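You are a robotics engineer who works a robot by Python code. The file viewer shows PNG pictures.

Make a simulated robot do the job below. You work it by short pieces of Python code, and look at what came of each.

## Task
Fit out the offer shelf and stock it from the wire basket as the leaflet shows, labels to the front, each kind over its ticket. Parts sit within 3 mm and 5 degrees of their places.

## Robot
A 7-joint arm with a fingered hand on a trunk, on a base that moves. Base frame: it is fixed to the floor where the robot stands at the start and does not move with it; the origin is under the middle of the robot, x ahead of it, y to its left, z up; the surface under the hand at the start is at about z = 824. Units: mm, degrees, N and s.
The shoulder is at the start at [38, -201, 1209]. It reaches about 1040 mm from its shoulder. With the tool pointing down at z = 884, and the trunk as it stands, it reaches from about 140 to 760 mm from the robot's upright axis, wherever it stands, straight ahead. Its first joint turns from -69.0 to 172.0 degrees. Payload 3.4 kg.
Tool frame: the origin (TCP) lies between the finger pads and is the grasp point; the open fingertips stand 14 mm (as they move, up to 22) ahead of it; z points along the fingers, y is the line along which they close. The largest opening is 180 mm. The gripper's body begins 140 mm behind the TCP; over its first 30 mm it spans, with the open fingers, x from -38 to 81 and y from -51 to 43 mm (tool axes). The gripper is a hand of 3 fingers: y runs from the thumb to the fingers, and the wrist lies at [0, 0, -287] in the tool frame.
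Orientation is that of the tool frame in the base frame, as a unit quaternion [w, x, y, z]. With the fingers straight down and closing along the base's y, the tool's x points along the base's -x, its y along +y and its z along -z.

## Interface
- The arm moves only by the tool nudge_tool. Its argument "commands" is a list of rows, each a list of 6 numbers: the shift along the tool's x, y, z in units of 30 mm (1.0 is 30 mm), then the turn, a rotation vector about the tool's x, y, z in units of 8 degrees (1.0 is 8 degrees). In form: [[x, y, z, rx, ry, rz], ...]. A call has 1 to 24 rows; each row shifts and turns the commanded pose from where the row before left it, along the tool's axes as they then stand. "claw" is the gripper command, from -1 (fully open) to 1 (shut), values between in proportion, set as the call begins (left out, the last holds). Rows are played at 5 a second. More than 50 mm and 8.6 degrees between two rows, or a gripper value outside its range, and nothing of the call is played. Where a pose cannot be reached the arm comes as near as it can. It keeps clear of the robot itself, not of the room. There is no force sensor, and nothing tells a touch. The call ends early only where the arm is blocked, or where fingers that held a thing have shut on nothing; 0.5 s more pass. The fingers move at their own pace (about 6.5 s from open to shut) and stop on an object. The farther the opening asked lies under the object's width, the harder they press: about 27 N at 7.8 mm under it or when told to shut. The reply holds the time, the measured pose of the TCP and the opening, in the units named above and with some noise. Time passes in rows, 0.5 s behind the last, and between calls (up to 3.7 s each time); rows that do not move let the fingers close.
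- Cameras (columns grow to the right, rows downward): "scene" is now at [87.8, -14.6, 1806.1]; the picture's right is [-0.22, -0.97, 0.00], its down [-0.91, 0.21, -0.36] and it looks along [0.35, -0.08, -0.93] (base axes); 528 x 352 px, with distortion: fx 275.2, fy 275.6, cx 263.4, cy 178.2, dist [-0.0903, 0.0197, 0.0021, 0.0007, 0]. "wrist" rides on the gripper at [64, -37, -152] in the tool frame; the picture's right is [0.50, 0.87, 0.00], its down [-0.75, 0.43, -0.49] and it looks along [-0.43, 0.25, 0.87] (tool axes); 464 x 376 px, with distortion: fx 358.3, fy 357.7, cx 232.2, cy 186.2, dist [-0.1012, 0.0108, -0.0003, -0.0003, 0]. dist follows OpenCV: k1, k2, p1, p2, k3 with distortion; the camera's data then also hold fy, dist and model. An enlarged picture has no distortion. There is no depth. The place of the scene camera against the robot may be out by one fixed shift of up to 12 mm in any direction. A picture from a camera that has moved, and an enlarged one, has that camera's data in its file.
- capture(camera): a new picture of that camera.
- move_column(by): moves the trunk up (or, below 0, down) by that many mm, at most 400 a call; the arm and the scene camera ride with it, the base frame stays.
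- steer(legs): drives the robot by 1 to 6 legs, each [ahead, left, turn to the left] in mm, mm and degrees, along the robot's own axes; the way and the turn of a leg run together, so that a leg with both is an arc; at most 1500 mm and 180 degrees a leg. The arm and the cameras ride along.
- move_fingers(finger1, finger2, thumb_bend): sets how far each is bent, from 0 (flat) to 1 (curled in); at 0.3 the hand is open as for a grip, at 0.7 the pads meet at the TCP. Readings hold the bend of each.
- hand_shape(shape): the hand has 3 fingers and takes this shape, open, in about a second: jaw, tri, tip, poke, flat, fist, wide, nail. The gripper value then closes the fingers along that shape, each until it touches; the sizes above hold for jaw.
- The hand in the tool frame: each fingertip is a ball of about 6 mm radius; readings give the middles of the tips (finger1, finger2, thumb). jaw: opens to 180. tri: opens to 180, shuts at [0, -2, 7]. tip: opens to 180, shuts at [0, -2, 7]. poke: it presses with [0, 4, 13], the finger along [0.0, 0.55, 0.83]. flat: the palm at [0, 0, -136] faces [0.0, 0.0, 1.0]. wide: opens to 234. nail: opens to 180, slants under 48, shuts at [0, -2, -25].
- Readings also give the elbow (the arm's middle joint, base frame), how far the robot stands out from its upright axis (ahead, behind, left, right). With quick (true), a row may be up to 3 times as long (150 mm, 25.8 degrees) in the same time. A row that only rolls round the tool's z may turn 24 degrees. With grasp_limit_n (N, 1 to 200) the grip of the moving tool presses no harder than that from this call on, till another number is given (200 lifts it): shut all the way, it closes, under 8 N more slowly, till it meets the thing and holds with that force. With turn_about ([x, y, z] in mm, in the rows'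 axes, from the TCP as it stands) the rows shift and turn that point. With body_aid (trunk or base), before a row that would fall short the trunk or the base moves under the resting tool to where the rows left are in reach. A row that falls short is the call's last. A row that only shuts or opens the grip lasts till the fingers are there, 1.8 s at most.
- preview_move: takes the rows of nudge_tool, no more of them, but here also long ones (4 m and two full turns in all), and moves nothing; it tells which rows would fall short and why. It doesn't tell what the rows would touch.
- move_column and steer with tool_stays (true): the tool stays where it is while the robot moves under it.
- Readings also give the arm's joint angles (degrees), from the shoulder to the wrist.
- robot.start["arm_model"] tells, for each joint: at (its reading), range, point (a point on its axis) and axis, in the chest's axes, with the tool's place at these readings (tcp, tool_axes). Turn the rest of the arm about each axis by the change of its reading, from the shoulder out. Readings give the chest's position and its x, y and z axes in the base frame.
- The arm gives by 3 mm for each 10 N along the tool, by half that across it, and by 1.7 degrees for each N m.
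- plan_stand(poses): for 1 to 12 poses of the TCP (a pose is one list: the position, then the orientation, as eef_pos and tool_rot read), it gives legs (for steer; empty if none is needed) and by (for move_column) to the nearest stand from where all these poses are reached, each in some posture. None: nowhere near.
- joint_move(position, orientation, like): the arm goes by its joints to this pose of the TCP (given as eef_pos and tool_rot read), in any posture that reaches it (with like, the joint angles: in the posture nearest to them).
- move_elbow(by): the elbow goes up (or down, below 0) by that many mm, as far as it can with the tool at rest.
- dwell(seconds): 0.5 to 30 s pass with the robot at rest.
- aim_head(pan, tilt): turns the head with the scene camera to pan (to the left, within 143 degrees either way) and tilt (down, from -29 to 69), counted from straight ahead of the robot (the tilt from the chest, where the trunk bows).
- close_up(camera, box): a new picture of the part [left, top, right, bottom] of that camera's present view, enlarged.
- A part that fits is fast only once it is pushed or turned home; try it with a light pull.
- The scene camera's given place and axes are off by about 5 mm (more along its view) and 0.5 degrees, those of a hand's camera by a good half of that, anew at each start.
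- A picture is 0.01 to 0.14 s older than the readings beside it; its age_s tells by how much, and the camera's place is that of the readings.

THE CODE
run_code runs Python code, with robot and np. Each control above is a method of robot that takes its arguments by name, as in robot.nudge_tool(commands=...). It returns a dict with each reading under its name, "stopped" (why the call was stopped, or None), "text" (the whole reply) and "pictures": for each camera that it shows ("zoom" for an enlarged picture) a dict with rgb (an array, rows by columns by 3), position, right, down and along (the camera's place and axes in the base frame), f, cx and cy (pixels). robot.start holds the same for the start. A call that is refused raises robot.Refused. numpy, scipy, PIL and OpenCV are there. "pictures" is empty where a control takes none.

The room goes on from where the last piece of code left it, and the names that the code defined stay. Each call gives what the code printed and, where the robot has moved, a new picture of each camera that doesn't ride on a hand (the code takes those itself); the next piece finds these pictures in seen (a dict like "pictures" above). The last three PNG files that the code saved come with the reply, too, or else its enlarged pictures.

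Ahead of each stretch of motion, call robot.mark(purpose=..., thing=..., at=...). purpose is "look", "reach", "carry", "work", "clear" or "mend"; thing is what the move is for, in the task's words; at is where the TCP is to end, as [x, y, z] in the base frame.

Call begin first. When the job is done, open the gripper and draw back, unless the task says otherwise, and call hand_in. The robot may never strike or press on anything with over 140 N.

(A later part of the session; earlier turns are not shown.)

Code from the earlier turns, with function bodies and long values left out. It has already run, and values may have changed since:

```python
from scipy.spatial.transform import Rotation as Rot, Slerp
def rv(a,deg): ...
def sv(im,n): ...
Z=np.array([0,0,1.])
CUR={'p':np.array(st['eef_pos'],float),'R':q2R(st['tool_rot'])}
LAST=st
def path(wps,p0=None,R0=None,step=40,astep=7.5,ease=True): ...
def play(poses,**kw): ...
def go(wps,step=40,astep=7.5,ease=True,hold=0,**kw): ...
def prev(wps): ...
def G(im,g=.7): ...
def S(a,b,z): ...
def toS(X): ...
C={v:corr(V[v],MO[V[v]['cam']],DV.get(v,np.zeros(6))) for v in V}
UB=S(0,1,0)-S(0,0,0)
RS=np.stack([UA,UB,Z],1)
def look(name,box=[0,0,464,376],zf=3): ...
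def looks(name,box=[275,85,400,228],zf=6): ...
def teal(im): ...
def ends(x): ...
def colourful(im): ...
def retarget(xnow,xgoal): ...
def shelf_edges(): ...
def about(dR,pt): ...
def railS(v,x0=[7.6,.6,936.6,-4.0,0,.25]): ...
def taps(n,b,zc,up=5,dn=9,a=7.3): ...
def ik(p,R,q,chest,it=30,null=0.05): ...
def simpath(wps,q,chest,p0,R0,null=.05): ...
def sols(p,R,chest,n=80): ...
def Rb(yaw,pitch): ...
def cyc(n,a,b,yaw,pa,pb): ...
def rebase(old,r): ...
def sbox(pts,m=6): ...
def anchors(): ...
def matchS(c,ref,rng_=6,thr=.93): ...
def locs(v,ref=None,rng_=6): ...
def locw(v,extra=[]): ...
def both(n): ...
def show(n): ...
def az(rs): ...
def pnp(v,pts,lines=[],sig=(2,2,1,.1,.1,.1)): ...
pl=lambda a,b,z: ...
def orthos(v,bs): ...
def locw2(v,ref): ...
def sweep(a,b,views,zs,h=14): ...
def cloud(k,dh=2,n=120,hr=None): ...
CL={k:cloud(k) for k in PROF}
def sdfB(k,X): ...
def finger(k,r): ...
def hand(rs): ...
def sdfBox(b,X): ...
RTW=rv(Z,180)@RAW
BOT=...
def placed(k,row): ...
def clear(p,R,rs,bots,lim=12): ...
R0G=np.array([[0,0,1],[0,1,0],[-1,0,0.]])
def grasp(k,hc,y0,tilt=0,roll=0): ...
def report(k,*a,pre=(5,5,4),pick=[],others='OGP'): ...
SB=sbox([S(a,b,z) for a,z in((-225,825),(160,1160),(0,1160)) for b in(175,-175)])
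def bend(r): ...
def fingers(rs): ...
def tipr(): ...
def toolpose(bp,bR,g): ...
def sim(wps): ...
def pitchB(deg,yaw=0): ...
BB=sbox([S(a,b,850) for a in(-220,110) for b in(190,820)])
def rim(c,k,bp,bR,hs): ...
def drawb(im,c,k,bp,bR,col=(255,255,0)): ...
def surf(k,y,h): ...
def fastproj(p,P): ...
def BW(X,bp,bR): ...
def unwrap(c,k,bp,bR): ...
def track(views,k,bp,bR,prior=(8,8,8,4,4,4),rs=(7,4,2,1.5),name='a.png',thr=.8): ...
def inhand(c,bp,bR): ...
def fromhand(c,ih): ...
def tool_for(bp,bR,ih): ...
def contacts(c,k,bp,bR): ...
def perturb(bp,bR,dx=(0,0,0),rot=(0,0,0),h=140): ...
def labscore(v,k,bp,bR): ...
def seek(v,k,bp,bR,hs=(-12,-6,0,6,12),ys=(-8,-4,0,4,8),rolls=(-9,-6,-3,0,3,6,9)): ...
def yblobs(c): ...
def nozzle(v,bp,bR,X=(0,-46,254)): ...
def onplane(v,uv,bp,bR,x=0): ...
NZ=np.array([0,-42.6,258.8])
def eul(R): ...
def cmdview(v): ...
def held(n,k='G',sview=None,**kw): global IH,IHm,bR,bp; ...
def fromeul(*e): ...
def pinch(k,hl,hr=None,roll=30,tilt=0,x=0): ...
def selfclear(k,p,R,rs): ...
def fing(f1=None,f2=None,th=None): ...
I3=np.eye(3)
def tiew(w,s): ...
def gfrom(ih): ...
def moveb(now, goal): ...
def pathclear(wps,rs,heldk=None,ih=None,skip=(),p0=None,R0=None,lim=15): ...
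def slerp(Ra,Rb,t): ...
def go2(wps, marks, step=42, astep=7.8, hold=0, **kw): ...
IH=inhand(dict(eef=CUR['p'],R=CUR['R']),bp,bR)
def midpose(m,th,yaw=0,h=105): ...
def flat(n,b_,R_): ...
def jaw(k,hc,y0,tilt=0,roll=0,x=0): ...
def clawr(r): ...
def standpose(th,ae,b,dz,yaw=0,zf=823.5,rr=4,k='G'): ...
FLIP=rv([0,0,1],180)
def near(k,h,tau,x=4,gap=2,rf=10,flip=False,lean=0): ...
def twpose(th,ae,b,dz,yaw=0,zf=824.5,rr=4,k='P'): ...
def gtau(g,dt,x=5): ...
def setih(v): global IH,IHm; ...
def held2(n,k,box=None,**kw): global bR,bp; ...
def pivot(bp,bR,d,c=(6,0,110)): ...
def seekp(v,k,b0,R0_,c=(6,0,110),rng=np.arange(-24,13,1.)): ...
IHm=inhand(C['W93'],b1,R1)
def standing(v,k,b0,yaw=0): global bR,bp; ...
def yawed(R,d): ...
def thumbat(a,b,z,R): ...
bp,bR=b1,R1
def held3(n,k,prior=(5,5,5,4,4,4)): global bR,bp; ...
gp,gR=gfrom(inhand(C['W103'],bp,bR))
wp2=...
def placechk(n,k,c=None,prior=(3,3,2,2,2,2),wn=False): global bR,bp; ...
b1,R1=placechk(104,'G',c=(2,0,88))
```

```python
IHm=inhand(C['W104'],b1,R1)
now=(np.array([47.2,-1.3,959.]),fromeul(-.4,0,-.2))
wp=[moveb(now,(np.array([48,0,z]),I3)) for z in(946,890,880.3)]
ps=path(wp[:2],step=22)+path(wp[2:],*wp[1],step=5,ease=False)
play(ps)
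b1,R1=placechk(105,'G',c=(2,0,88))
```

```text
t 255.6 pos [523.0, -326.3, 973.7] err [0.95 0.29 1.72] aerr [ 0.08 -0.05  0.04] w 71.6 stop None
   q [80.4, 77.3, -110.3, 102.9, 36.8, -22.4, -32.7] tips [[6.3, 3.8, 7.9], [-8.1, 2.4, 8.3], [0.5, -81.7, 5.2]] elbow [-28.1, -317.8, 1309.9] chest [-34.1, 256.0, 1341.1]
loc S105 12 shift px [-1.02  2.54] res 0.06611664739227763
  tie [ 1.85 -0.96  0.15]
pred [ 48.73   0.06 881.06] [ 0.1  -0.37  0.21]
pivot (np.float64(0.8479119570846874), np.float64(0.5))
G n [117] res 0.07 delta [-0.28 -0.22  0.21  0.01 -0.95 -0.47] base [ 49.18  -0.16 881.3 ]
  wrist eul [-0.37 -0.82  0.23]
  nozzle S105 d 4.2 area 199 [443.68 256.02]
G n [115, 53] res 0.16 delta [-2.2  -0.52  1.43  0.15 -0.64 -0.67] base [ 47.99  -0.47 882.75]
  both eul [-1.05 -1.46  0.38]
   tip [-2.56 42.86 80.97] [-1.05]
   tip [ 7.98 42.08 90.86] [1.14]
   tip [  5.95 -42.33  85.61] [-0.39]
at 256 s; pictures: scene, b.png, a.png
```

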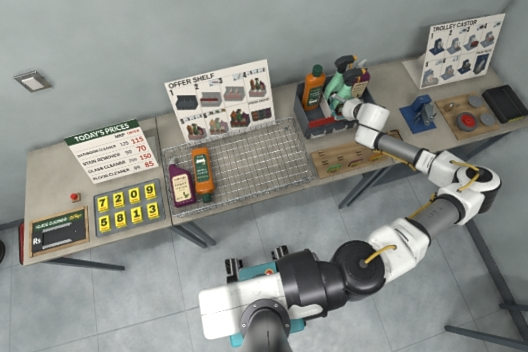

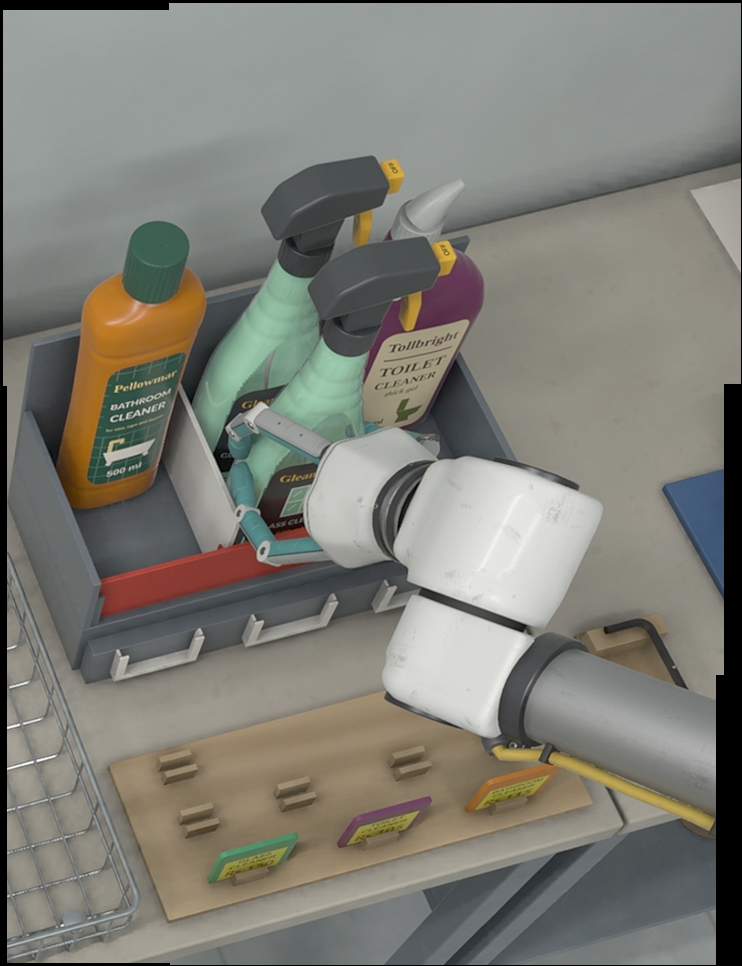

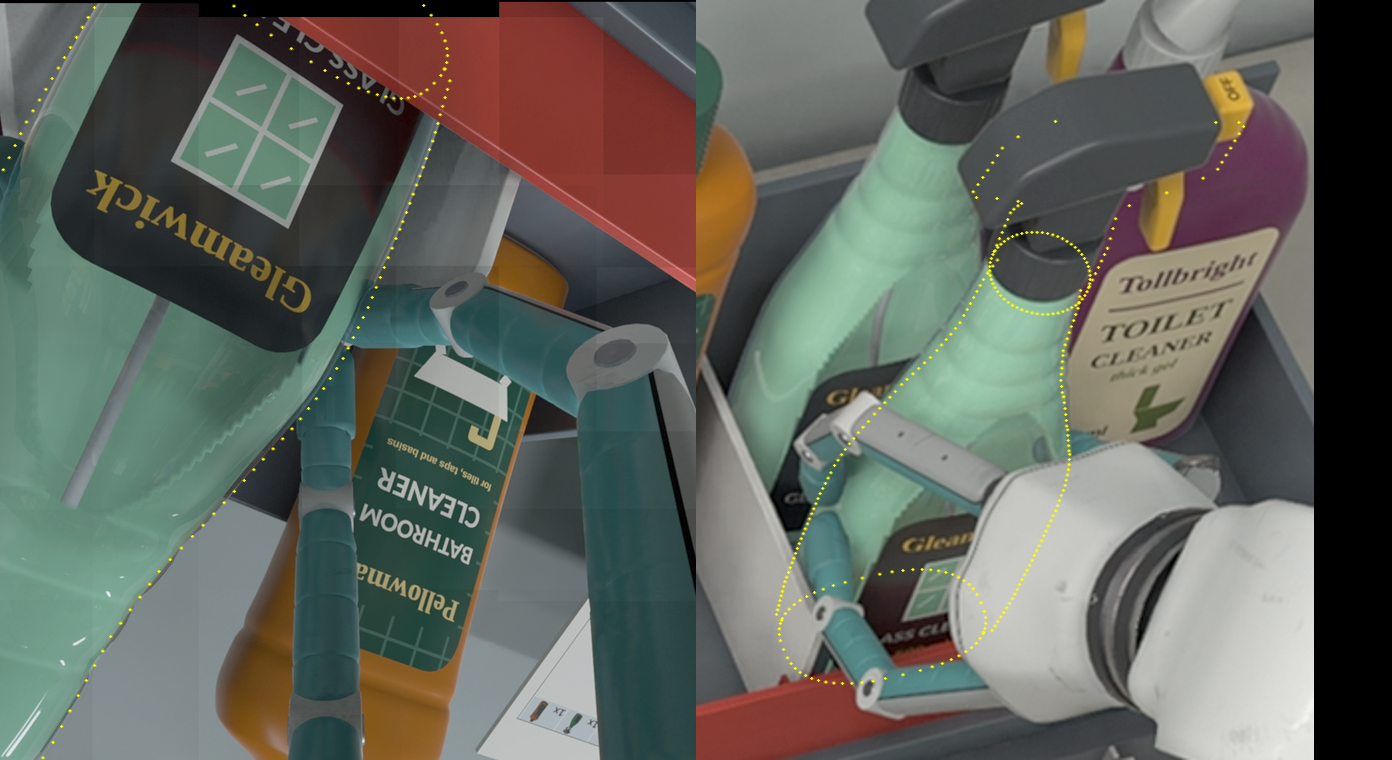

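```python
IHm=inhand(C['W105'],b1,R1)
go([(CUR['p']-Z*1.2+UB*.3,None)],ease=False)
p0=toS(CUR['p']);Rc=CUR['R']
robot.mark(purpose='clear',thing='glass cleaner bottle',at=S(*(p0+[-60,4,45])).round(0).tolist())
fing(f1=12,f2=20,th=95)
b1,R1=placechk(106,'G',c=(2,0,88));contacts(C['W106'],'G',b1,R1)
BOT['G2']=('G',np.array([46.5,.3,880.]),I3)
for fl in(False,True):
  for h in(118,130):
    for tau in(0,20,35):
        g=near('O',h,tau,x=4,gap=3,rf=16,flip=fl);_,b_,R_=BOT['O1'];print(fl,h,tau,g[2],clear(b_+R_@g[0],R_@g[1],[16,16,g[2]+2],{'P1':BOT['P1']},lim=20))
    for tau in(35,50):
        g=near('O',h,tau,x=4,gap=-4,rf=7,flip=fl)
        print('    place',tau,g[2],[clear(g[0]+placed('O','f')[1]+[0,0,dz],g[1],rs,{n:BOT[n] for n in('G1','O2','G2')},lim=12) for dz,rs in((0,[19,19,g[2]+5]),(30,[7,7,g[2]-3]),(55,[7,7,g[2]-3]),(78,[7,7,g[2]-3]))],selfclear('O',g[0],g[1],[7,7,g[2]]))
```

```text
t 256.6 pos [521.7, -325.2, 974.3] err [-0.39  1.1   3.52] aerr [-0.13 -0.14 -0.05] w 71.6 stop None
   q [80.1, 77.3, -110.2, 102.9, 36.2, -22.4, -32.3] tips [[6.3, 3.8, 7.9], [-8.1, 2.4, 8.3], [0.5, -81.7, 5.2]] elbow [-28.8, -320.2, 1309.2] chest [-34.3, 256.4, 1341.1]
t 258.0 pos [523.7, -325.6, 972.8] err [1.61 0.7  2.02] aerr [-0.43 -0.13  0.07] w 91.4 stop None
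   q [79.9, 77.1, -110.1, 102.6, 35.9, -22.4, -32.1] tips [[8.0, 3.7, 6.6], [-19.3, 8.1, 8.0], [-0.2, -102.6, 3.9]] elbow [-24.9, -317.5, 1307.8] chest [-34.2, 257.7, 1340.0]
   r [  8.78  20.76 102.6 ]
loc S106 11 shift px [-0.96  2.44] res 0.09288079462771748
  tie [ 1.74 -0.89  0.3 ]
pred [ 48.92   0.02 880.83] [-0.33 -0.93 -0.19]
pivot (np.float64(0.7827948130360657), np.float64(2.0))
G n [122] res 0.07 delta [ 3.24 -1.42  0.19 -0.01 -1.68 -1.32] base [ 51.71  -1.4  881.08]
  wrist eul [-1.66 -0.6  -0.17]
  nozzle S106 d 3.8 area 204 [441.37 253.82]
G n [122, 59] res 0.14 delta [-1.58 -0.27  0.98  0.12 -0.45 -0.27] base [ 50.85  -1.49 882.07]
  both eul [-1.93 -1.05 -0.04]
   tip [-9.24 43.57 80.92] [1.75]
   tip [10.41 49.48 99.52] [9.45]
   tip [  4.16 -62.06  86.98] [19.42]
   tip [-10.52  43.32  81.95] [1.89]
   tip [  9.01  49.09 100.71] [8.99]
   tip [  2.33 -62.39  87.88] [19.75]
False 118 0 81.0 [(-0.8, 'P1', 201), (14.2, 'floor', 0)]
False 118 20 80.5 [(-0.9, 'P1', 201), (9.5, 'floor', 100)]
False 118 35 80.0 [(-0.7, 'P1', 201), (6.5, 'floor', 100)]
    place 35 77.5 [[], [], [], []] [-4.0, -4.2, -1.0, 66.8]
    place 50 77.5 [[], [], [], []] [-4.2, -3.5, -1.4, 43.0]
False 130 0 82.0 [(-1.8, 'P1', 201), (14.2, 'floor', 0)]
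False 130 20 81.5 [(-2.1, 'P1', 201), (9.5, 'floor', 100)]
False 130 35 81.0 [(-2.1, 'P1', 201), (6.5, 'floor', 100)]
    place 35 78.5 [[], [], [], []] [-3.7, -4.1, -1.4, 69.5]
    place 50 78.5 [[], [], [], []] [-4.1, -3.6, -1.6, 44.6]
True 118 0 81.0 [(-7.8, 'P1', 2), (14.2, 'floor', 0)]
True 118 20 80.5 [(-13.2, 'P1', 5), (9.5, 'floor', 0)]
True 118 35 80.0 [(-18.4, 'P1', 5), (6.5, 'floor', 0)]
    place 35 77.5 [[], [], [], [(11.1, 'G2', 5)]] [-4.2, -4.0, -1.0, 63.9]
    place 50 77.5 [[], [(1.4, 'G2', 10)], [(4.9, 'G2', 10)], [(10.9, 'G2', 7)]] [-3.5, -4.2, -1.4, 40.1]
True 130 0 82.0 [(-9.0, 'P1', 2), (14.2, 'floor', 0)]
True 130 20 81.5 [(-13.8, 'P1', 5), (9.5, 'floor', 0)]
True 130 35 81.0 [(-19.4, 'P1', 5), (6.5, 'floor', 0)]
    place 35 78.5 [[], [], [(10.6, 'G2', 6)], []] [-4.1, -3.7, -1.4, 68.4]
    place 50 78.5 [[(7.1, 'G2', 10)], [(1.8, 'G2', 10)], [(8.0, 'G2', 7)], []] [-3.6, -4.1, -1.6, 44.6]
at 258 s; pictures: scene, b.png, a.png
```

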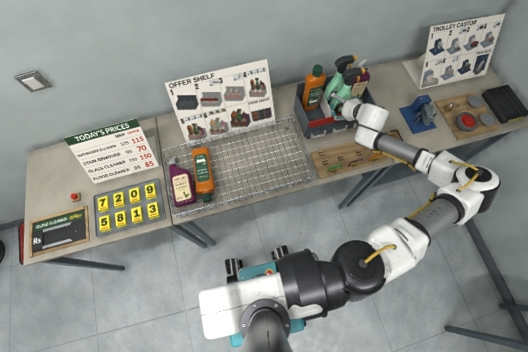

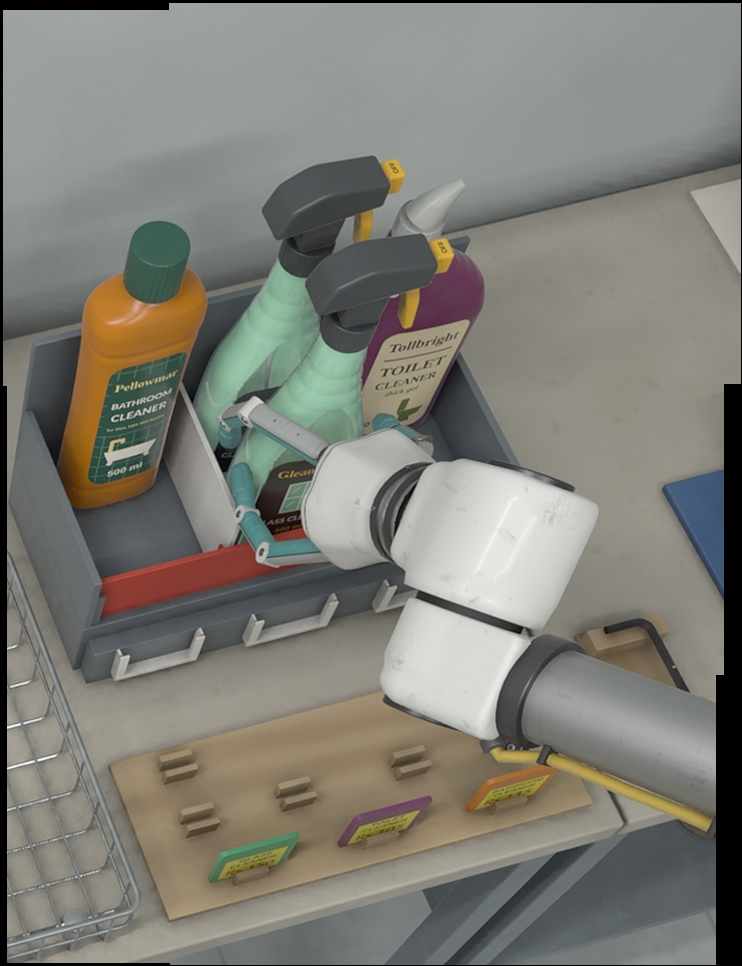

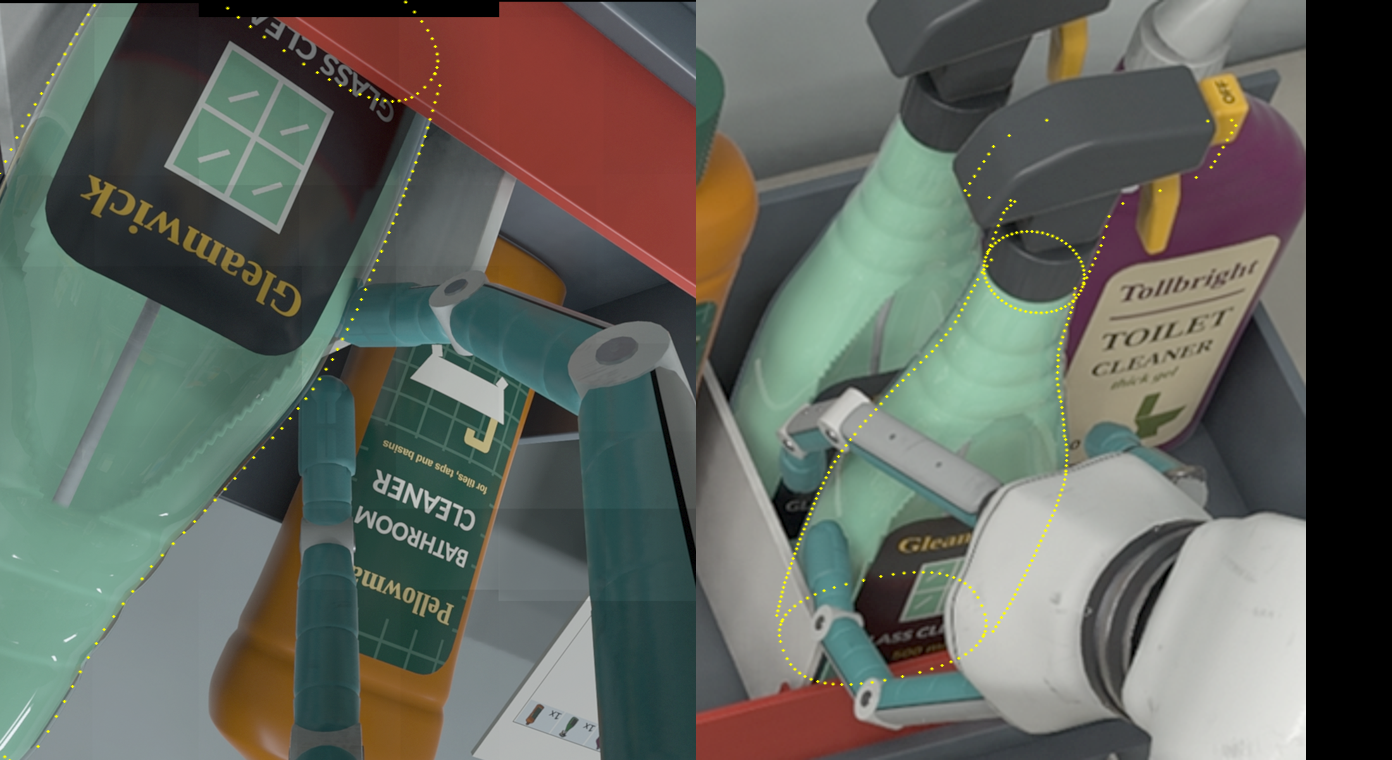

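```python
ret=[(S(*(p0+[-2,5,4])),Rc),(S(*(p0+[-25,6,22])),Rc),(S(*(p0+[-60,10,45])),Rc)]
for tau in(15,30):
    g=near('O',122,tau,x=4,gap=3,rf=16,flip=False);pg,Rg=toolpose(*BOT['O1'][1:],g)
    Rg0=Rg@FLIP
    w=ret+[(S(*x),slerp(Rc,Rg0,t)@rv(Z,y)) for x,y,t in[((-50,200,1020),30,.3),((-60,380,1000),80,.7),((-60,530,960),140,1)]]+[(pg+Z*55,Rg),(pg,Rg)]
    sim(w)
g=near('O',120,28,x=4,gap=3,rf=16,flip=True);pg,Rg=toolpose(*BOT['O1'][1:],g);pg=pg-UB*22
w=ret+[(S(-60,400,990),slerp(Rc,Rg,.6)),(pg+Z*55,Rg),(pg,Rg)]
w+=[toolpose(*twpose(*a,k='O'),g) for a in[(75,45,612,0,-3),(60,20,600,0,-7),(46,-15,585,0,-12),(33,-50,570,0,-19),(23,-75,555,1,-27),(16,-85,545,6,-35),(10,-88,535,26,-44)]]
w+=[toolpose(np.array(x,float),fromeul(y,0,0),gtau(g,8)) for x,y in [((-85,480,900),110),((-70,380,950),80),((-50,260,970),48),((-20,160,970),18),((20,112,966),2),((46,107,958),0),((46,107,880),0)]]
sim(w)
```

```text
0          [  80.   77. -110.  103.   37.  -23.  -33.] err 0.0 worst 0.0 elbow [-503.  -43. 1306.]
1          [  82.   81. -110.  108.   38.  -25.  -35.] err 0.0 worst 0.0 elbow [-528.  -49. 1314.]
2          [  84.   87. -110.  116.   39.  -28.  -37.] err 0.0 worst 0.0 elbow [-567.  -54. 1321.]
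3          [  84.   76. -107.  132.   38.  -55.    9.] err 0.0 worst 0.0 elbow [-497.  -42. 1316.]
4          [ 80.  48. -97. 130.  51. -79.  75.] err 0.0 worst 0.0 elbow [-335.   49. 1285.]
5          [ 70.  23. -87. 113.  56. -92. 139.] err 0.0 worst 0.0 elbow [-256.  189. 1215.]
6          [  53.    9.  -78.  102.   40. -100.  172.] err 5.5 worst 5.5 elbow [-283.  283. 1114.]
7          [ 50.   9. -81.  97.  36. -94. 172.] err 0.1 worst 0.1 elbow [-298.  284. 1095.]
0          [  80.   77. -110.  103.   37.  -23.  -33.] err 0.0 worst 0.0 elbow [-503.  -43. 1306.]
1          [  82.   81. -110.  108.   38.  -25.  -35.] err 0.0 worst 0.0 elbow [-528.  -49. 1314.]
2          [  84.   87. -110.  116.   39.  -28.  -37.] err 0.0 worst 0.0 elbow [-567.  -54. 1321.]
3          [  82.   78. -108.  132.   28.  -52.   14.] err 0.0 worst 0.0 elbow [-508.  -44. 1311.]
4          [ 74.  50. -99. 134.  32. -80.  80.] err 0.0 worst 0.0 elbow [-352.   41. 1257.]
5          [ 60.  24. -87. 120.  31. -97. 141.] err 0.0 worst 0.0 elbow [-286.  188. 1154.]
6          [  43.    9.  -79.  107.   15. -101.  172.] err 0.6 worst 0.6 elbow [-328.  286. 1062.]
7          [ 40.   9. -81. 101.  11. -94. 172.] err 0.2 worst 0.2 elbow [-347.  286. 1045.]
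0          [  80.   77. -110.  103.   37.  -23.  -33.] err 0.0 worst 0.0 elbow [-503.  -43. 1306.]
1          [  82.   81. -110.  108.   38.  -25.  -35.] err 0.0 worst 0.0 elbow [-528.  -49. 1314.]
2          [  84.   87. -110.  116.   39.  -28.  -37.] err 0.0 worst 0.0 elbow [-567.  -54. 1321.]
3          [  81.   47. -109.  133.   31.  -77.    7.] err 0.0 worst 0.0 elbow [-330.   54. 1280.]
4          [  73.    4. -106.  103.   41.  -86.   18.] err 0.0 worst 0.0 elbow [-228.  310. 1215.]
5          [  69.    3. -110.   97.   37.  -81.   18.] err 0.0 worst 0.0 elbow [-238.  317. 1188.]
6          [  73.    5. -101.   95.   58.  -80.    5.] err 0.0 worst 0.0 elbow [-227.  308. 1218.]
7          [ 75.   4. -93.  85.  77. -85.  -4.] err 0.0 worst 0.0 elbow [-222.  318. 1235.]
8          [ 75.   3. -87.  75.  90. -91.  -9.] err 0.0 worst 0.0 elbow [-220.  324. 1239.]
9          [ 74.   3. -82.  64. 100. -96. -12.] err 0.0 worst 0.0 elbow [-221.  324. 1235.]
10         [ 72.   5. -78.  58. 107. -99. -12.] err 0.0 worst 0.0 elbow [-224.  310. 1227.]
11         [ 71.   7. -75.  54. 112. -99. -11.] err 0.0 worst 0.0 elbow [-228.  292. 1220.]
12         [ 70.  12. -71.  55. 117. -98.  -7.] err 0.0 worst 0.0 elbow [-235.  257. 1217.]
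13         [ 67.  36. -67.  82. 121. -80.  15.] err 0.0 worst 0.0 elbow [-300.  111. 1218.]
14         [ 64.  60. -64. 103. 119. -59.  36.] err 0.0 worst 0.0 elbow [-412.    0. 1255.]
15         [ 61.  80. -67. 117. 105. -37.  63.] err 0.0 worst 0.0 elbow [-528.  -48. 1303.]
16         [ 56.  88. -72. 122.  53. -26. 122.] err 0.0 worst 0.0 elbow [-577.  -54. 1322.]
17         [ 55.  84. -72. 118.  33. -34. 148.] err 0.0 worst 0.0 elbow [-555.  -52. 1305.]
18         [ 55.  80. -72. 114.  32. -36. 148.] err 0.0 worst 0.0 elbow [-532.  -47. 1290.]
19         [ 47.  77. -74. 108.  18. -30. 159.] err 0.0 worst 0.0 elbow [-523.  -41. 1262.]
at 258 s; pictures: none, as the robot has not moved
```

```python
looks('B106',BB)
for n in['O1','P1']:
    k,b0,R0_=BOT[n];b_,R_=track(['B106'],k,b0,R0_,prior=(8,8,1e-4,1e-4,1e-4,4),name=None);flat(n,b_-[0,1,0],R_)
_,b_,R_=BOT['O1']
for tau in(15,28):
  for h in(105,118):
    for x in(-22,-18,-14,-10,-5,4):
        g=near('O',h,tau,x=x,gap=0,rf=8,flip=True)
        print(tau,h,x,g[0][1],clear(b_+R_@g[0],R_@g[1],[8,8,100],{'P1':BOT['P1']},lim=10))
sv(G(C['B106']['rgb']),'a.png')
```

```text
O n [244] res 0.12 delta [ 0.07  0.97 -0.   -0.    0.    0.  ] base [ 55.8  639.55 848.5 ]
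O1 [ 55.8  638.55 848.5 ] -4.029698047862424
P n [253] res 0.10 delta [ 0.35  0.98 -0.   -0.    0.   -0.1 ] base [-175.97  745.25  848.8 ]
P1 [-175.97  744.25  848.8 ] -0.1963946494031484
15 105 -22 -32.5 []
15 105 -18 -35.5 [(6.5, 'P1', 2)]
15 105 -14 -37.0 [(2.9, 'P1', 2)]
15 105 -10 -38.0 [(-0.1, 'P1', 2)]
15 105 -5 -38.0 [(-2.5, 'P1', 3)]
15 105 4 -38.0 [(-7.6, 'P1', 5)]
15 118 -22 -33.0 []
15 118 -18 -35.75 [(5.7, 'P1', 1)]
15 118 -14 -37.5 [(1.8, 'P1', 2)]
15 118 -10 -38.25 [(-1.0, 'P1', 2)]
15 118 -5 -38.5 [(-3.6, 'P1', 3)]
15 118 4 -38.25 [(-8.3, 'P1', 4)]
28 105 -22 -33.5 [(8.0, 'P1', 2)]
28 105 -18 -36.0 [(3.6, 'P1', 2)]
28 105 -14 -37.5 [(-0.2, 'P1', 3)]
28 105 -10 -38.0 [(-3.8, 'P1', 5)]
28 105 -5 -38.25 [(-7.9, 'P1', 5)]
28 105 4 -37.75 [(-13.3, 'P1', 5)]
28 118 -22 -34.0 [(7.0, 'P1', 2)]
28 118 -18 -36.5 [(2.6, 'P1', 2)]
28 118 -14 -37.75 [(-0.9, 'P1', 3)]
28 118 -10 -38.5 [(-4.3, 'P1', 5)]
28 118 -5 -38.5 [(-9.3, 'P1', 5)]
28 118 4 -38.0 [(-14.3, 'P1', 5)]
at 258 s; pictures: a.png
```

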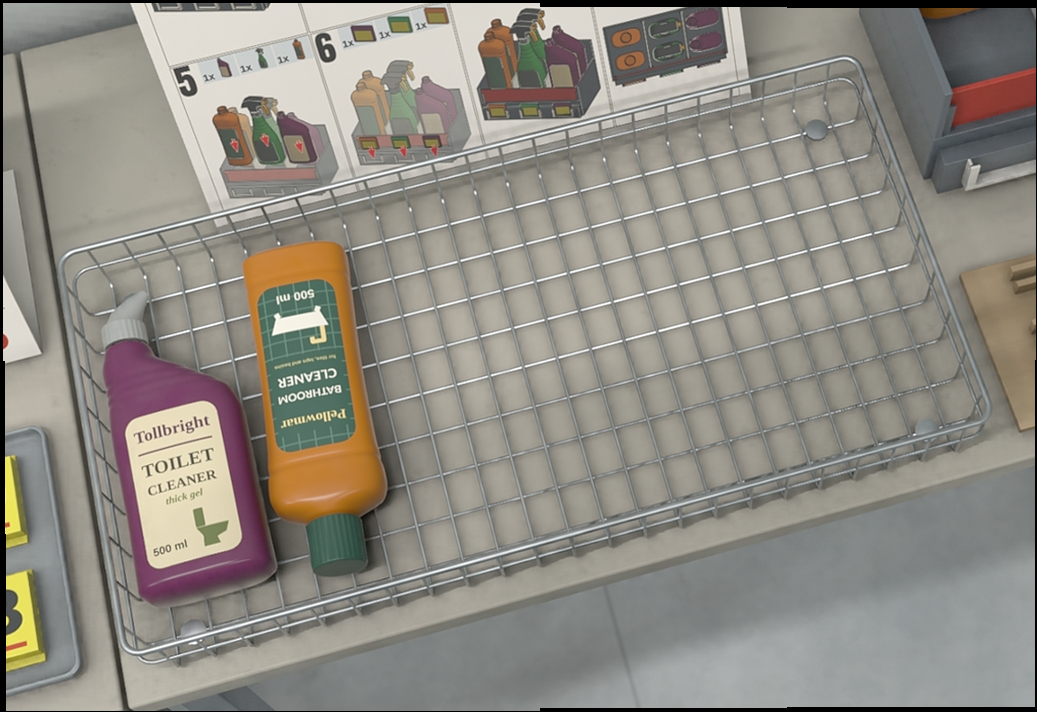

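```python
Rf=rv([0,1,0],24)@R0G@FLIP
def gat(x,y,h,R): return (np.array([x,y,h],float)-R@[0,0,7.3],R)
_,b_,R_=BOT['O1']
ph,Rg=toolpose(b_,R_,gat(-46,-39,119,Rf))
w=[(S(-45,170,1025),slerp(Rc,Rg,.2)),(S(-60,400,995),slerp(Rc,Rg,.6)),(S(-62,600,945),Rg),(ph+Z*14-UB*14,Rg),(ph,Rg)]
pathclear(ret+w,[9,21,100],lim=20);prev(ret+w)
go(ret,step=20)
robot.mark(purpose='reach',thing='bathroom cleaner bottle',at=toolpose(b_,R_,gat(4,-18,119,Rf))[0].round(0).tolist())
go(w,step=45,astep=8)
fing(f1=7,f2=7,th=92)
c=look('W107');looks('S107',SB);locs('S107');standing('S107','G',[50,-1,881]);sv(G(C['S107']['rgb']),'b.png')
bp,bR=track(['W107'],'O',b_,R_,prior=(8,8,8,.001,.001,4),rs=(9,7,4,2,1.5));print(Rot.from_matrix(bR@RTW.T).as_rotvec(degrees=True));contacts(c,'O',bp,bR)
```

```text
62 steps {'G2': (1.2, 0, 0), 'divL': (7.8, 1, 0), 'divR': (11.4, 200, 0)}
every row is in reach
fingertips at the last pose, as now bent (base frame): [[514.0, 335.0, 890.0], [539.0, 334.0, 900.0], [497.0, 230.0, 896.0]]
t 259.5 pos [464.5, -308.0, 1018.4] err [ 0.23 -0.6   2.62] aerr [-0.43 -0.13  0.07] w 88.3 stop None
   q [82.7, 87.3, -108.5, 116.5, 37.9, -28.9, -35.9] tips [[10.9, 5.8, 6.5], [-19.0, 11.6, 7.8], [-0.1, -96.1, 7.0]] elbow [-92.7, -318.8, 1326.6] chest [-35.0, 257.8, 1340.9]
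t 264.0 pos [515.4, 331.0, 899.3] err [-1.29  1.32 -1.87] aerr [ 0.06 -0.39  0.02] w 88.3 stop None
   q [75.3, 1.2, -106.8, 99.1, 47.9, -82.7, 17.4] tips [[10.9, 5.8, 6.5], [-19.0, 11.6, 7.8], [-0.1, -96.1, 7.0]] elbow [307.9, 10.0, 1231.3] chest [-31.3, 263.3, 1340.2]
t 264.8 pos [515.5, 331.1, 899.2] err [-1.19  1.42 -1.97] aerr [-0.05 -0.38 -0.  ] w 83.9 stop None
   q [75.3, 1.2, -106.8, 99.1, 47.9, -82.7, 17.4] tips [[6.8, 3.7, 6.6], [-8.2, 5.3, 7.8], [0.1, -93.9, 7.5]] elbow [307.9, 10.0, 1231.3] chest [-31.3, 263.2, 1340.2]
   r [ 7.74  9.75 93.9 ]
loc S107 12 shift px [-0.48  2.95] res 0.09704779486693837
  nozzle S107 d 4.2 area 205 [449.5  255.13]
G n [150] res 0.14 delta [-0.07 -1.1   0.    0.   -0.   -2.57] base [ 49.93  -2.1  881.  ]
   yaw [-2.57 -0.    0.  ]
O n [244] res 0.10 delta [-0.14 -0.07 -0.67 -0.    0.   -0.01] base [ 55.67 638.47 847.83]
[-0.    0.   -4.04]
   tip [-43.77 -44.82 126.67] [30.27]
   tip [-48.86 -46.4  112.51] [35.84]
   tip [-45.58  52.79 120.25] [36.49]
at 265 s; pictures: scene, b.png, a.png
```

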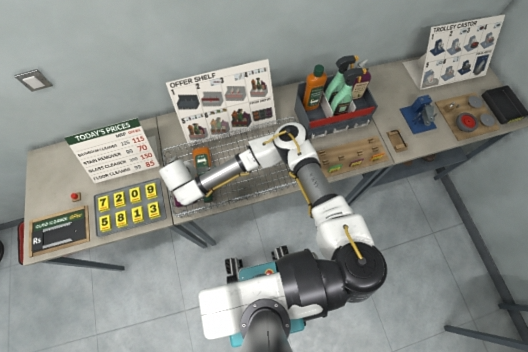

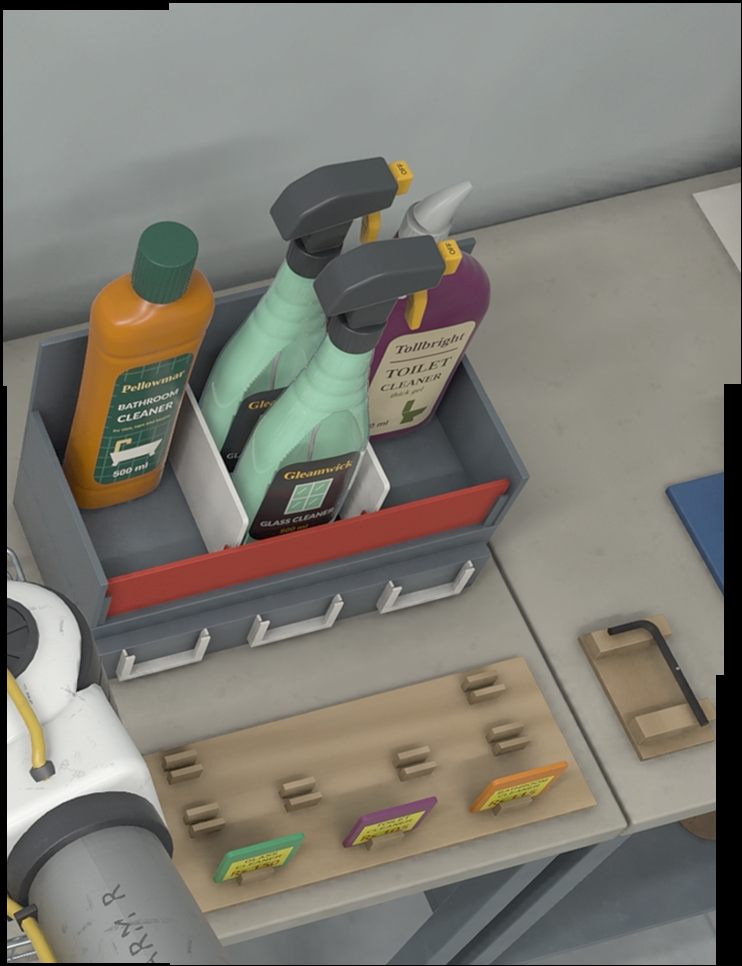

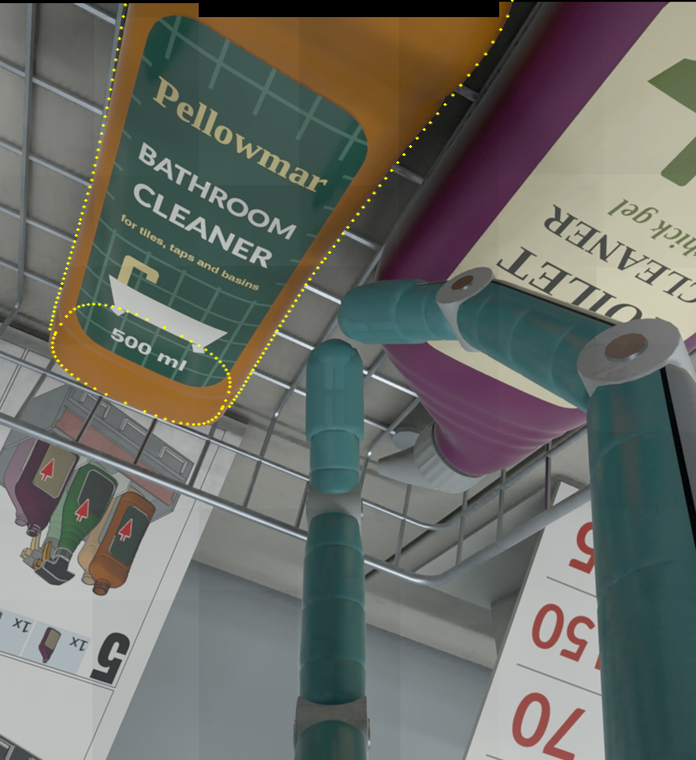

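```python
flat('O1',bp,bR);_,b_,R_=BOT['O1'];M=RS@R_
go([(CUR['p']+M@np.array(d,float),None) for d in[(30,4,0),(33,11,0),(40,19,0),(49.5,23,0)]],step=11)
c=look('W108')
b0,R0_=seek('W108','O',b_,R_,hs=(-4,0,4),ys=(12,16,20,24),rolls=(-12,-9,-6,-3,0,3))
bp,bR=track(['W108'],'O',b0,R0_,prior=(8,8,8,.001,.001,4));print(Rot.from_matrix(bR@RTW.T).as_rotvec(degrees=True));contacts(c,'O',bp,bR)
```

```text
O1 [ 55.67 638.47 847.83] -4.036419209718939
t 266.8 pos [513.1, 307.8, 850.9] err [ 1.46  0.55 -0.77] aerr [ 0.06 -0.41  0.01] w 83.3 stop None
   q [71.5, 3.7, -110.1, 97.9, 43.0, -78.9, 17.6] tips [[8.3, 3.4, 7.0], [-7.8, 3.2, 6.9], [0.1, -93.9, 7.5]] elbow [296.1, -7.2, 1205.7] chest [-31.6, 263.4, 1340.2]
seek (np.float64(0.7212628664420493), 24, -4, -12)
O n [244] res 0.08 delta [ 2.06 -1.23  0.02 -0.    0.    5.2 ] base [ 57.53 650.29 847.85]
[-0.    0.   13.16]
   tip [  6.36 -46.01 119.28] [9.68]
   tip [ -0.37 -41.47 105.37] [5.2]
   tip [  3.6   49.2  140.78] [11.68]
at 267 s; pictures: scene, a.png
```

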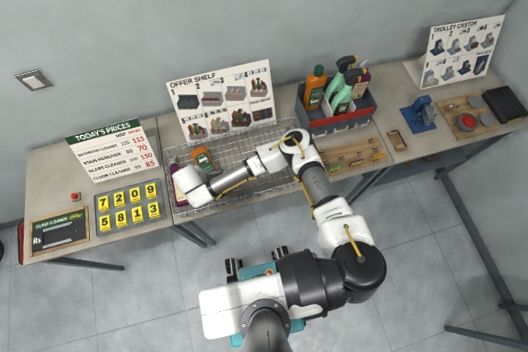

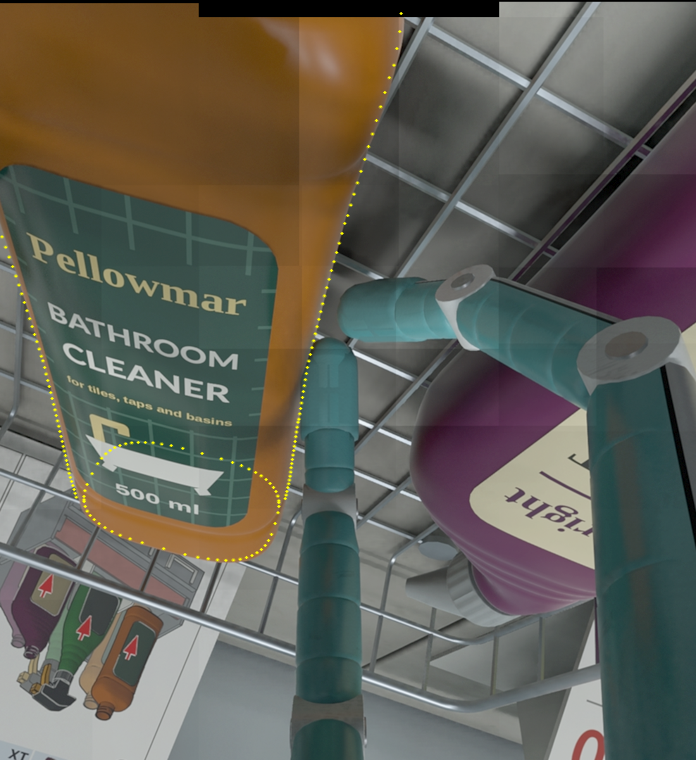

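```python
flat('O1',bp,bR);_,b_,R_=BOT['O1']
err=(c['eef']-CUR['p'])*.7
pg,Rg=toolpose(b_,R_,gat(3.5,-39.5,121,Rf));pg=pg-err
pathclear([(pg,Rg)],[8,8,94],lim=20)
go([(pg,Rg)],step=8,astep=5)
c=look('W109')
bp,bR=track(['W109'],'O',b_,R_,prior=(8,8,8,.001,.001,4),name=None);print(Rot.from_matrix(bR@RTW.T).as_rotvec(degrees=True));contacts(c,'O',bp,bR);setih('W109')
T_=[bR.T@(toS(c['eef']+c['R']@np.array(t))-bp) for t in LAST['fingertips']]
if abs(T_[2][2]-(T_[0][2]+T_[1][2])/2)<7 and 1<T_[2][0]<7:
    fing(f1=6,f2=6,th=62)
    if tipr()[2]>76: fing(th=60)
    held3(110,'O');print(Rot.from_matrix(bR@RTW.T).as_rotvec(degrees=True))
else: sv(G(c['rgb']),'a.png')
```

```text
O1 [ 57.53 650.29 847.85] 13.16083987899338
5 steps {'O1': (-0.7, 100, 0), 'P1': (10.7, 5, 0), 'floor': (12.8, 0, 4)}
t 268.5 pos [504.4, 306.7, 850.8] err [ 0.66  1.63 -0.49] aerr [-0.11 -0.27 -0.09] w 83.5 stop None
   q [74.1, 8.4, -113.4, 102.9, 41.3, -70.0, 4.5] tips [[8.3, 3.4, 7.0], [-7.1, 3.8, 7.3], [0.1, -93.9, 7.5]] elbow [291.4, -38.4, 1221.7] chest [-32.8, 261.5, 1341.3]
O n [243] res 0.10 delta [-1.27  0.98  0.36 -0.    0.    0.14] base [ 56.21 651.49 848.21]
[-0.   0.  13.3]
   tip [  6.51 -42.9  127.41] [6.26]
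   tip [  0.46 -43.27 113.24] [6.85]
   tip [  3.26  54.42 120.08] [17.85]
t 269.8 pos [504.5, 306.9, 850.4] err [ 0.76  1.83 -0.89] aerr [ 0.03 -0.26 -0.18] w 64.9 stop None
   q [74.0, 8.4, -113.4, 102.9, 41.3, -69.9, 4.5] tips [[5.9, 6.7, 8.3], [-7.0, 7.3, 8.6], [0.4, -72.6, 7.3]] elbow [291.4, -38.4, 1221.7] chest [-32.7, 261.2, 1341.3]
   r [ 8.46  9.71 72.6 ]
O n [244] res 0.10 delta [-1.32  4.96  1.08 -1.   -0.02 -2.23] base [ 55.73 652.72 847.93]
  eul [-97.08  89.15  71.96] lowest 824.7 r [ 8.46  9.71 72.6 ]
   tip [  7.22 -39.81 126.06] [3.32]
   tip [  2.15 -40.76 114.22] [4.43]
   tip [  5.11  39.31 118.68] [2.97]
[-0.83  0.18 10.96]
at 270 s; pictures: scene, a.png
```

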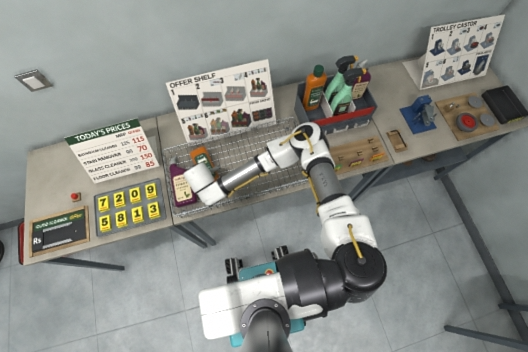

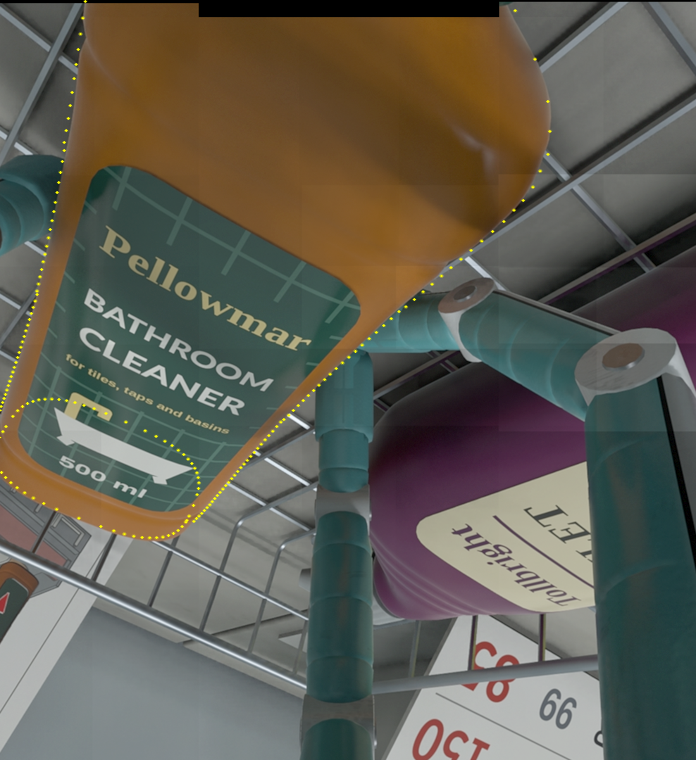

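```python
setih('W110');g0=gfrom(IH)
planO=[((80,50,651,0,10),0),((66,32,640,0,7),0),((52,0,618,0,2),0),((38,-35,593,0,-5),2),((26,-62,570,.5,-13),4),((15,-82,552,3,-22),6),((8,-90,538,24,-33),7)]
wpB=[toolpose(*twpose(*a,k='O',zf=824.5),gtau(g0,d)) for a,d in planO]
pathclear(wpB,[7,7,74],'O',IH,skip=['O1'],lim=30);sim(wpB);r=prev(wpB)
if 'every row' in r['text']:
    robot.mark(purpose='carry',thing='bathroom cleaner bottle',at=tool_for(*placed('O','f')[1:],IH)[0].round(0).tolist())
    go(wpB[:3],step=16,astep=6)
    held3(111,'O',prior=(3,3,3,2,2,2))
```

```text
23 steps {'floor': (21.4, 0, 0), 'P1': (22.0, 102, 0), 'b-rimF': (26.3, 0, 0), 'b-rimB': (25.2, 0, 0), 'b-floor': (1.8, 0, 0)}
0          [  78.    7. -109.   99.   59.  -70.   -4.] err 0.0 worst 0.0 elbow [-220.  296. 1248.]
1          [  80.    4. -102.   88.   80.  -76.  -15.] err 0.0 worst 0.0 elbow [-213.  319. 1269.]
2          [ 81.   1. -97.  76.  96. -84. -22.] err 0.0 worst 0.0 elbow [-212.  336. 1274.]
3          [ 80.   0. -93.  65. 106. -92. -25.] err 0.0 worst 0.0 elbow [-213.  344. 1270.]
4          [ 78.   0. -89.  55. 113. -98. -26.] err 0.0 worst 0.0 elbow [-214.  344. 1261.]
5          [  77.    1.  -86.   44.  118. -102.  -27.] err 0.0 worst 0.0 elbow [-217.  341. 1252.]
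6          [  76.    7.  -83.   46.  124. -101.  -20.] err 0.0 worst 0.0 elbow [-219.  296. 1250.]
every row is in reach
fingertips at the last pose, as now bent (base frame): [[486.0, 221.0, 974.0], [493.0, 216.0, 964.0], [436.0, 158.0, 967.0]]
t 271.9 pos [490.0, 294.8, 919.3] err [ 2.04  0.9  -0.79] aerr [-0.19 -0.03  0.1 ] w 64.4 stop None
   q [80.2, 1.7, -95.6, 77.6, 94.6, -85.2, -21.5] tips [[6.9, 4.0, 8.1], [-6.4, 4.0, 8.0], [0.2, -74.8, 6.8]] elbow [314.8, 5.2, 1268.7] chest [-31.5, 262.9, 1338.8]
O n [243] res 0.10 delta [ 0.13 -2.18  0.07 -0.11  0.34  0.56] base [ 12.31 616.65 840.05]
  eul [-177.11   51.55    0.16] lowest 824.5 r [ 7.98  7.54 74.8 ]
   tip [  7.5  -39.57 126.65] [3.22]
   tip [  1.83 -39.8  114.62] [3.64]
   tip [  5.14  39.11 118.85] [2.82]
at 272 s; pictures: scene, a.png
```

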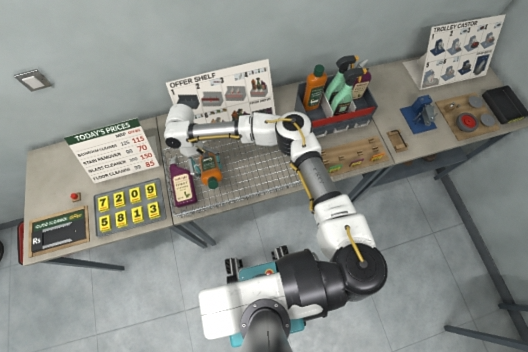

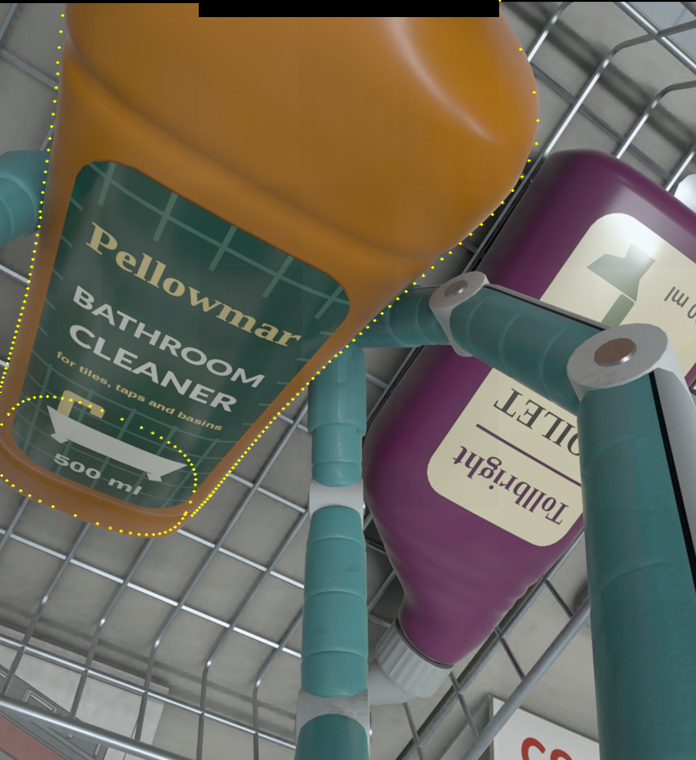

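```python
setih('W111')
go(wpB[3:],step=16,astep=6,hold=1)
c=look('W112');looks('B112',BB)
b0,R0_=seekp('W112','O',*fromhand(c,IHm),c=(5,0,120))
bp,bR=track(['W112','B112'],'O',b0,R0_,prior=(2,2,1,1,1,1),rs=(4,2,1.5));print(eul(bR),(CL['O']@bR.T+bp)[:,2].min());contacts(c,'O',bp,bR)
```

```text
t 275.1 pos [488.0, 209.9, 974.9] err [-0.27  1.84 -0.42] aerr [-0.18 -0.21  0.37] w 64.4 stop None
   q [75.3, 8.6, -80.6, 49.7, 122.2, -101.0, -18.2] tips [[5.3, 3.1, 6.7], [-6.9, 4.0, 7.5], [0.0, -75.8, 6.2]] elbow [301.8, -37.4, 1247.4] chest [-30.4, 261.7, 1341.3]
pivot (np.float64(0.45234551044373794), np.float64(-4.0))
O n [242, 2] res 0.11 delta [-0.14 -0.91 -0.49 -0.27  0.87 -0.6 ] base [-74.92 520.99 851.47]
[147.33  10.16   0.22] 848.104602462014
   tip [  6.93 -38.95 126.72] [2.51]
   tip [  1.63 -40.28 115.74] [4.07]
   tip [  4.7   39.71 118.87] [3.41]
at 275 s; pictures: scene, a.png
```

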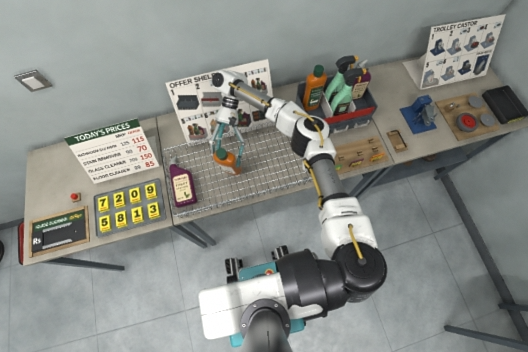

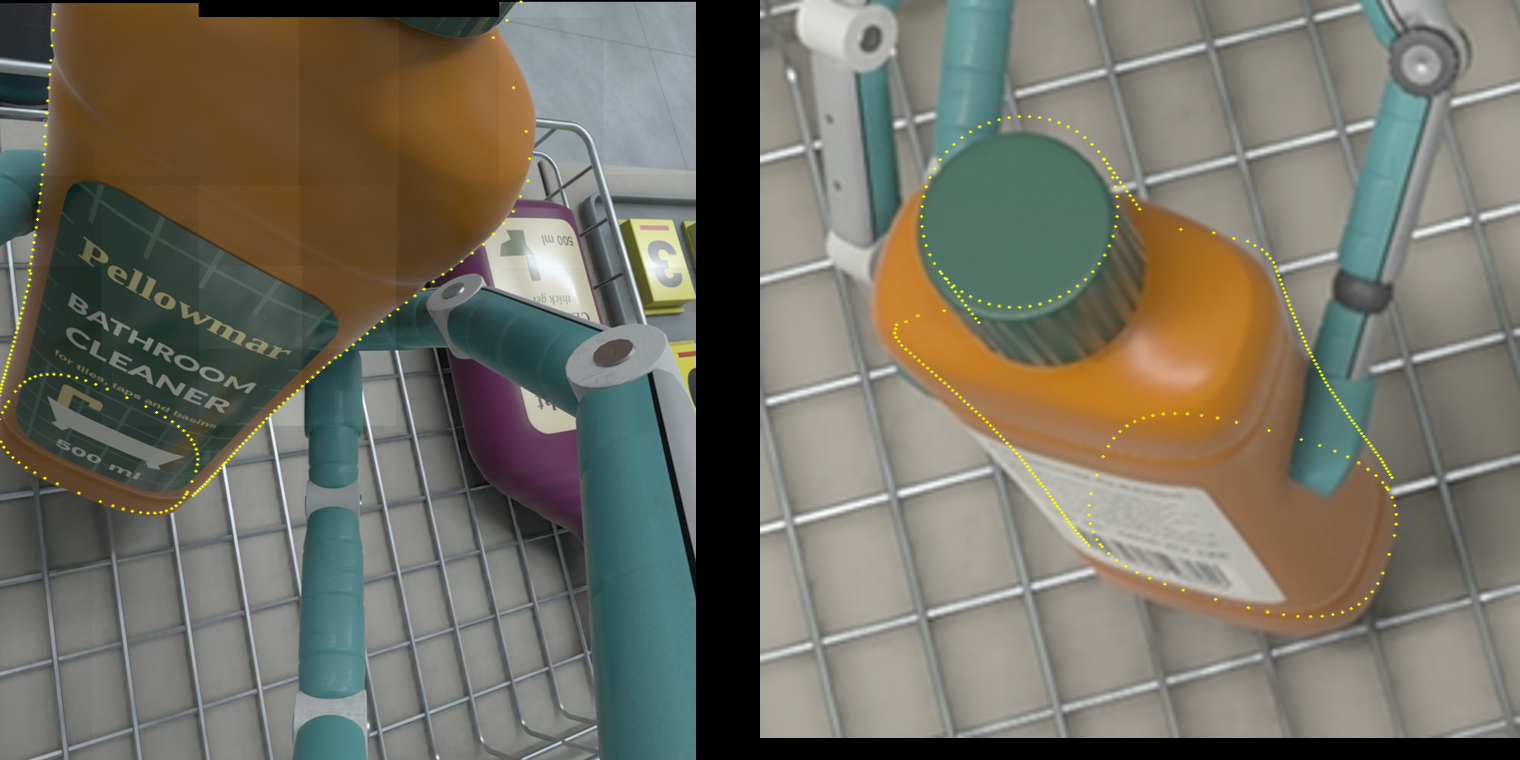

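```python
setih('W112');BOT['G2']=('G',np.array([48,-1.3,880.]),rv(Z,-2.5))
wp=[tool_for(np.array(x,float),fromeul(y,p,0),IH) for x,y,p in [((-72,470,895),120,7),((-62,380,940),88,4),((-45,270,965),54,2),((-20,170,968),22,0),((18,116,965),3,0),((45,108,957),0,0)]]
fin=[tool_for(np.array([46,107,880.]),I3,IH)]
pathclear(wp+fin,[7,7,76],'O',IH,skip=['O1'],lim=25);sim(wp+fin);r=prev(wp+fin)
```

```text
53 steps {'b-divL': (13.6, 0, 52), 'G2': (18.2, 5, 46), 'b-wallL': (11.7, 0, 48), 'b-rail': (12.5, 0, 49), 'b-deck': (0.0, 0, 52), 'b-O2': (20.7, 0, 52)}
0          [ 74.  32. -77.  73. 129. -83.   2.] err 0.0 worst 0.0 elbow [-269.  140. 1252.]
1          [ 73.  57. -76.  95. 131. -60.  20.] err 0.0 worst 0.0 elbow [-384.   15. 1278.]
2          [ 73.  79. -80. 113. 120. -33.  44.] err 0.0 worst 0.0 elbow [-514.  -42. 1315.]
3          [ 66.  90. -91. 120.  29. -11. 139.] err 0.0 worst 0.0 elbow [-583.  -50. 1326.]
4          [ 65.  86. -91. 117.   6. -27. 170.] err 0.0 worst 0.0 elbow [-563.  -49. 1316.]
5          [ 65.  82. -90. 113.   7. -30. 171.] err 0.0 worst 0.0 elbow [-538.  -45. 1304.]
6          [ 32.  76. -62. 106.  -5. -27. 172.] err 10.9 worst 18.6 elbow [-535.  -34. 1244.]
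every row is in reach
fingertips at the last pose, as now bent (base frame): [[539.0, -297.0, 1008.0], [534.0, -297.0, 998.0], [549.0, -218.0, 1001.0]]
at 275 s; pictures: scene
```

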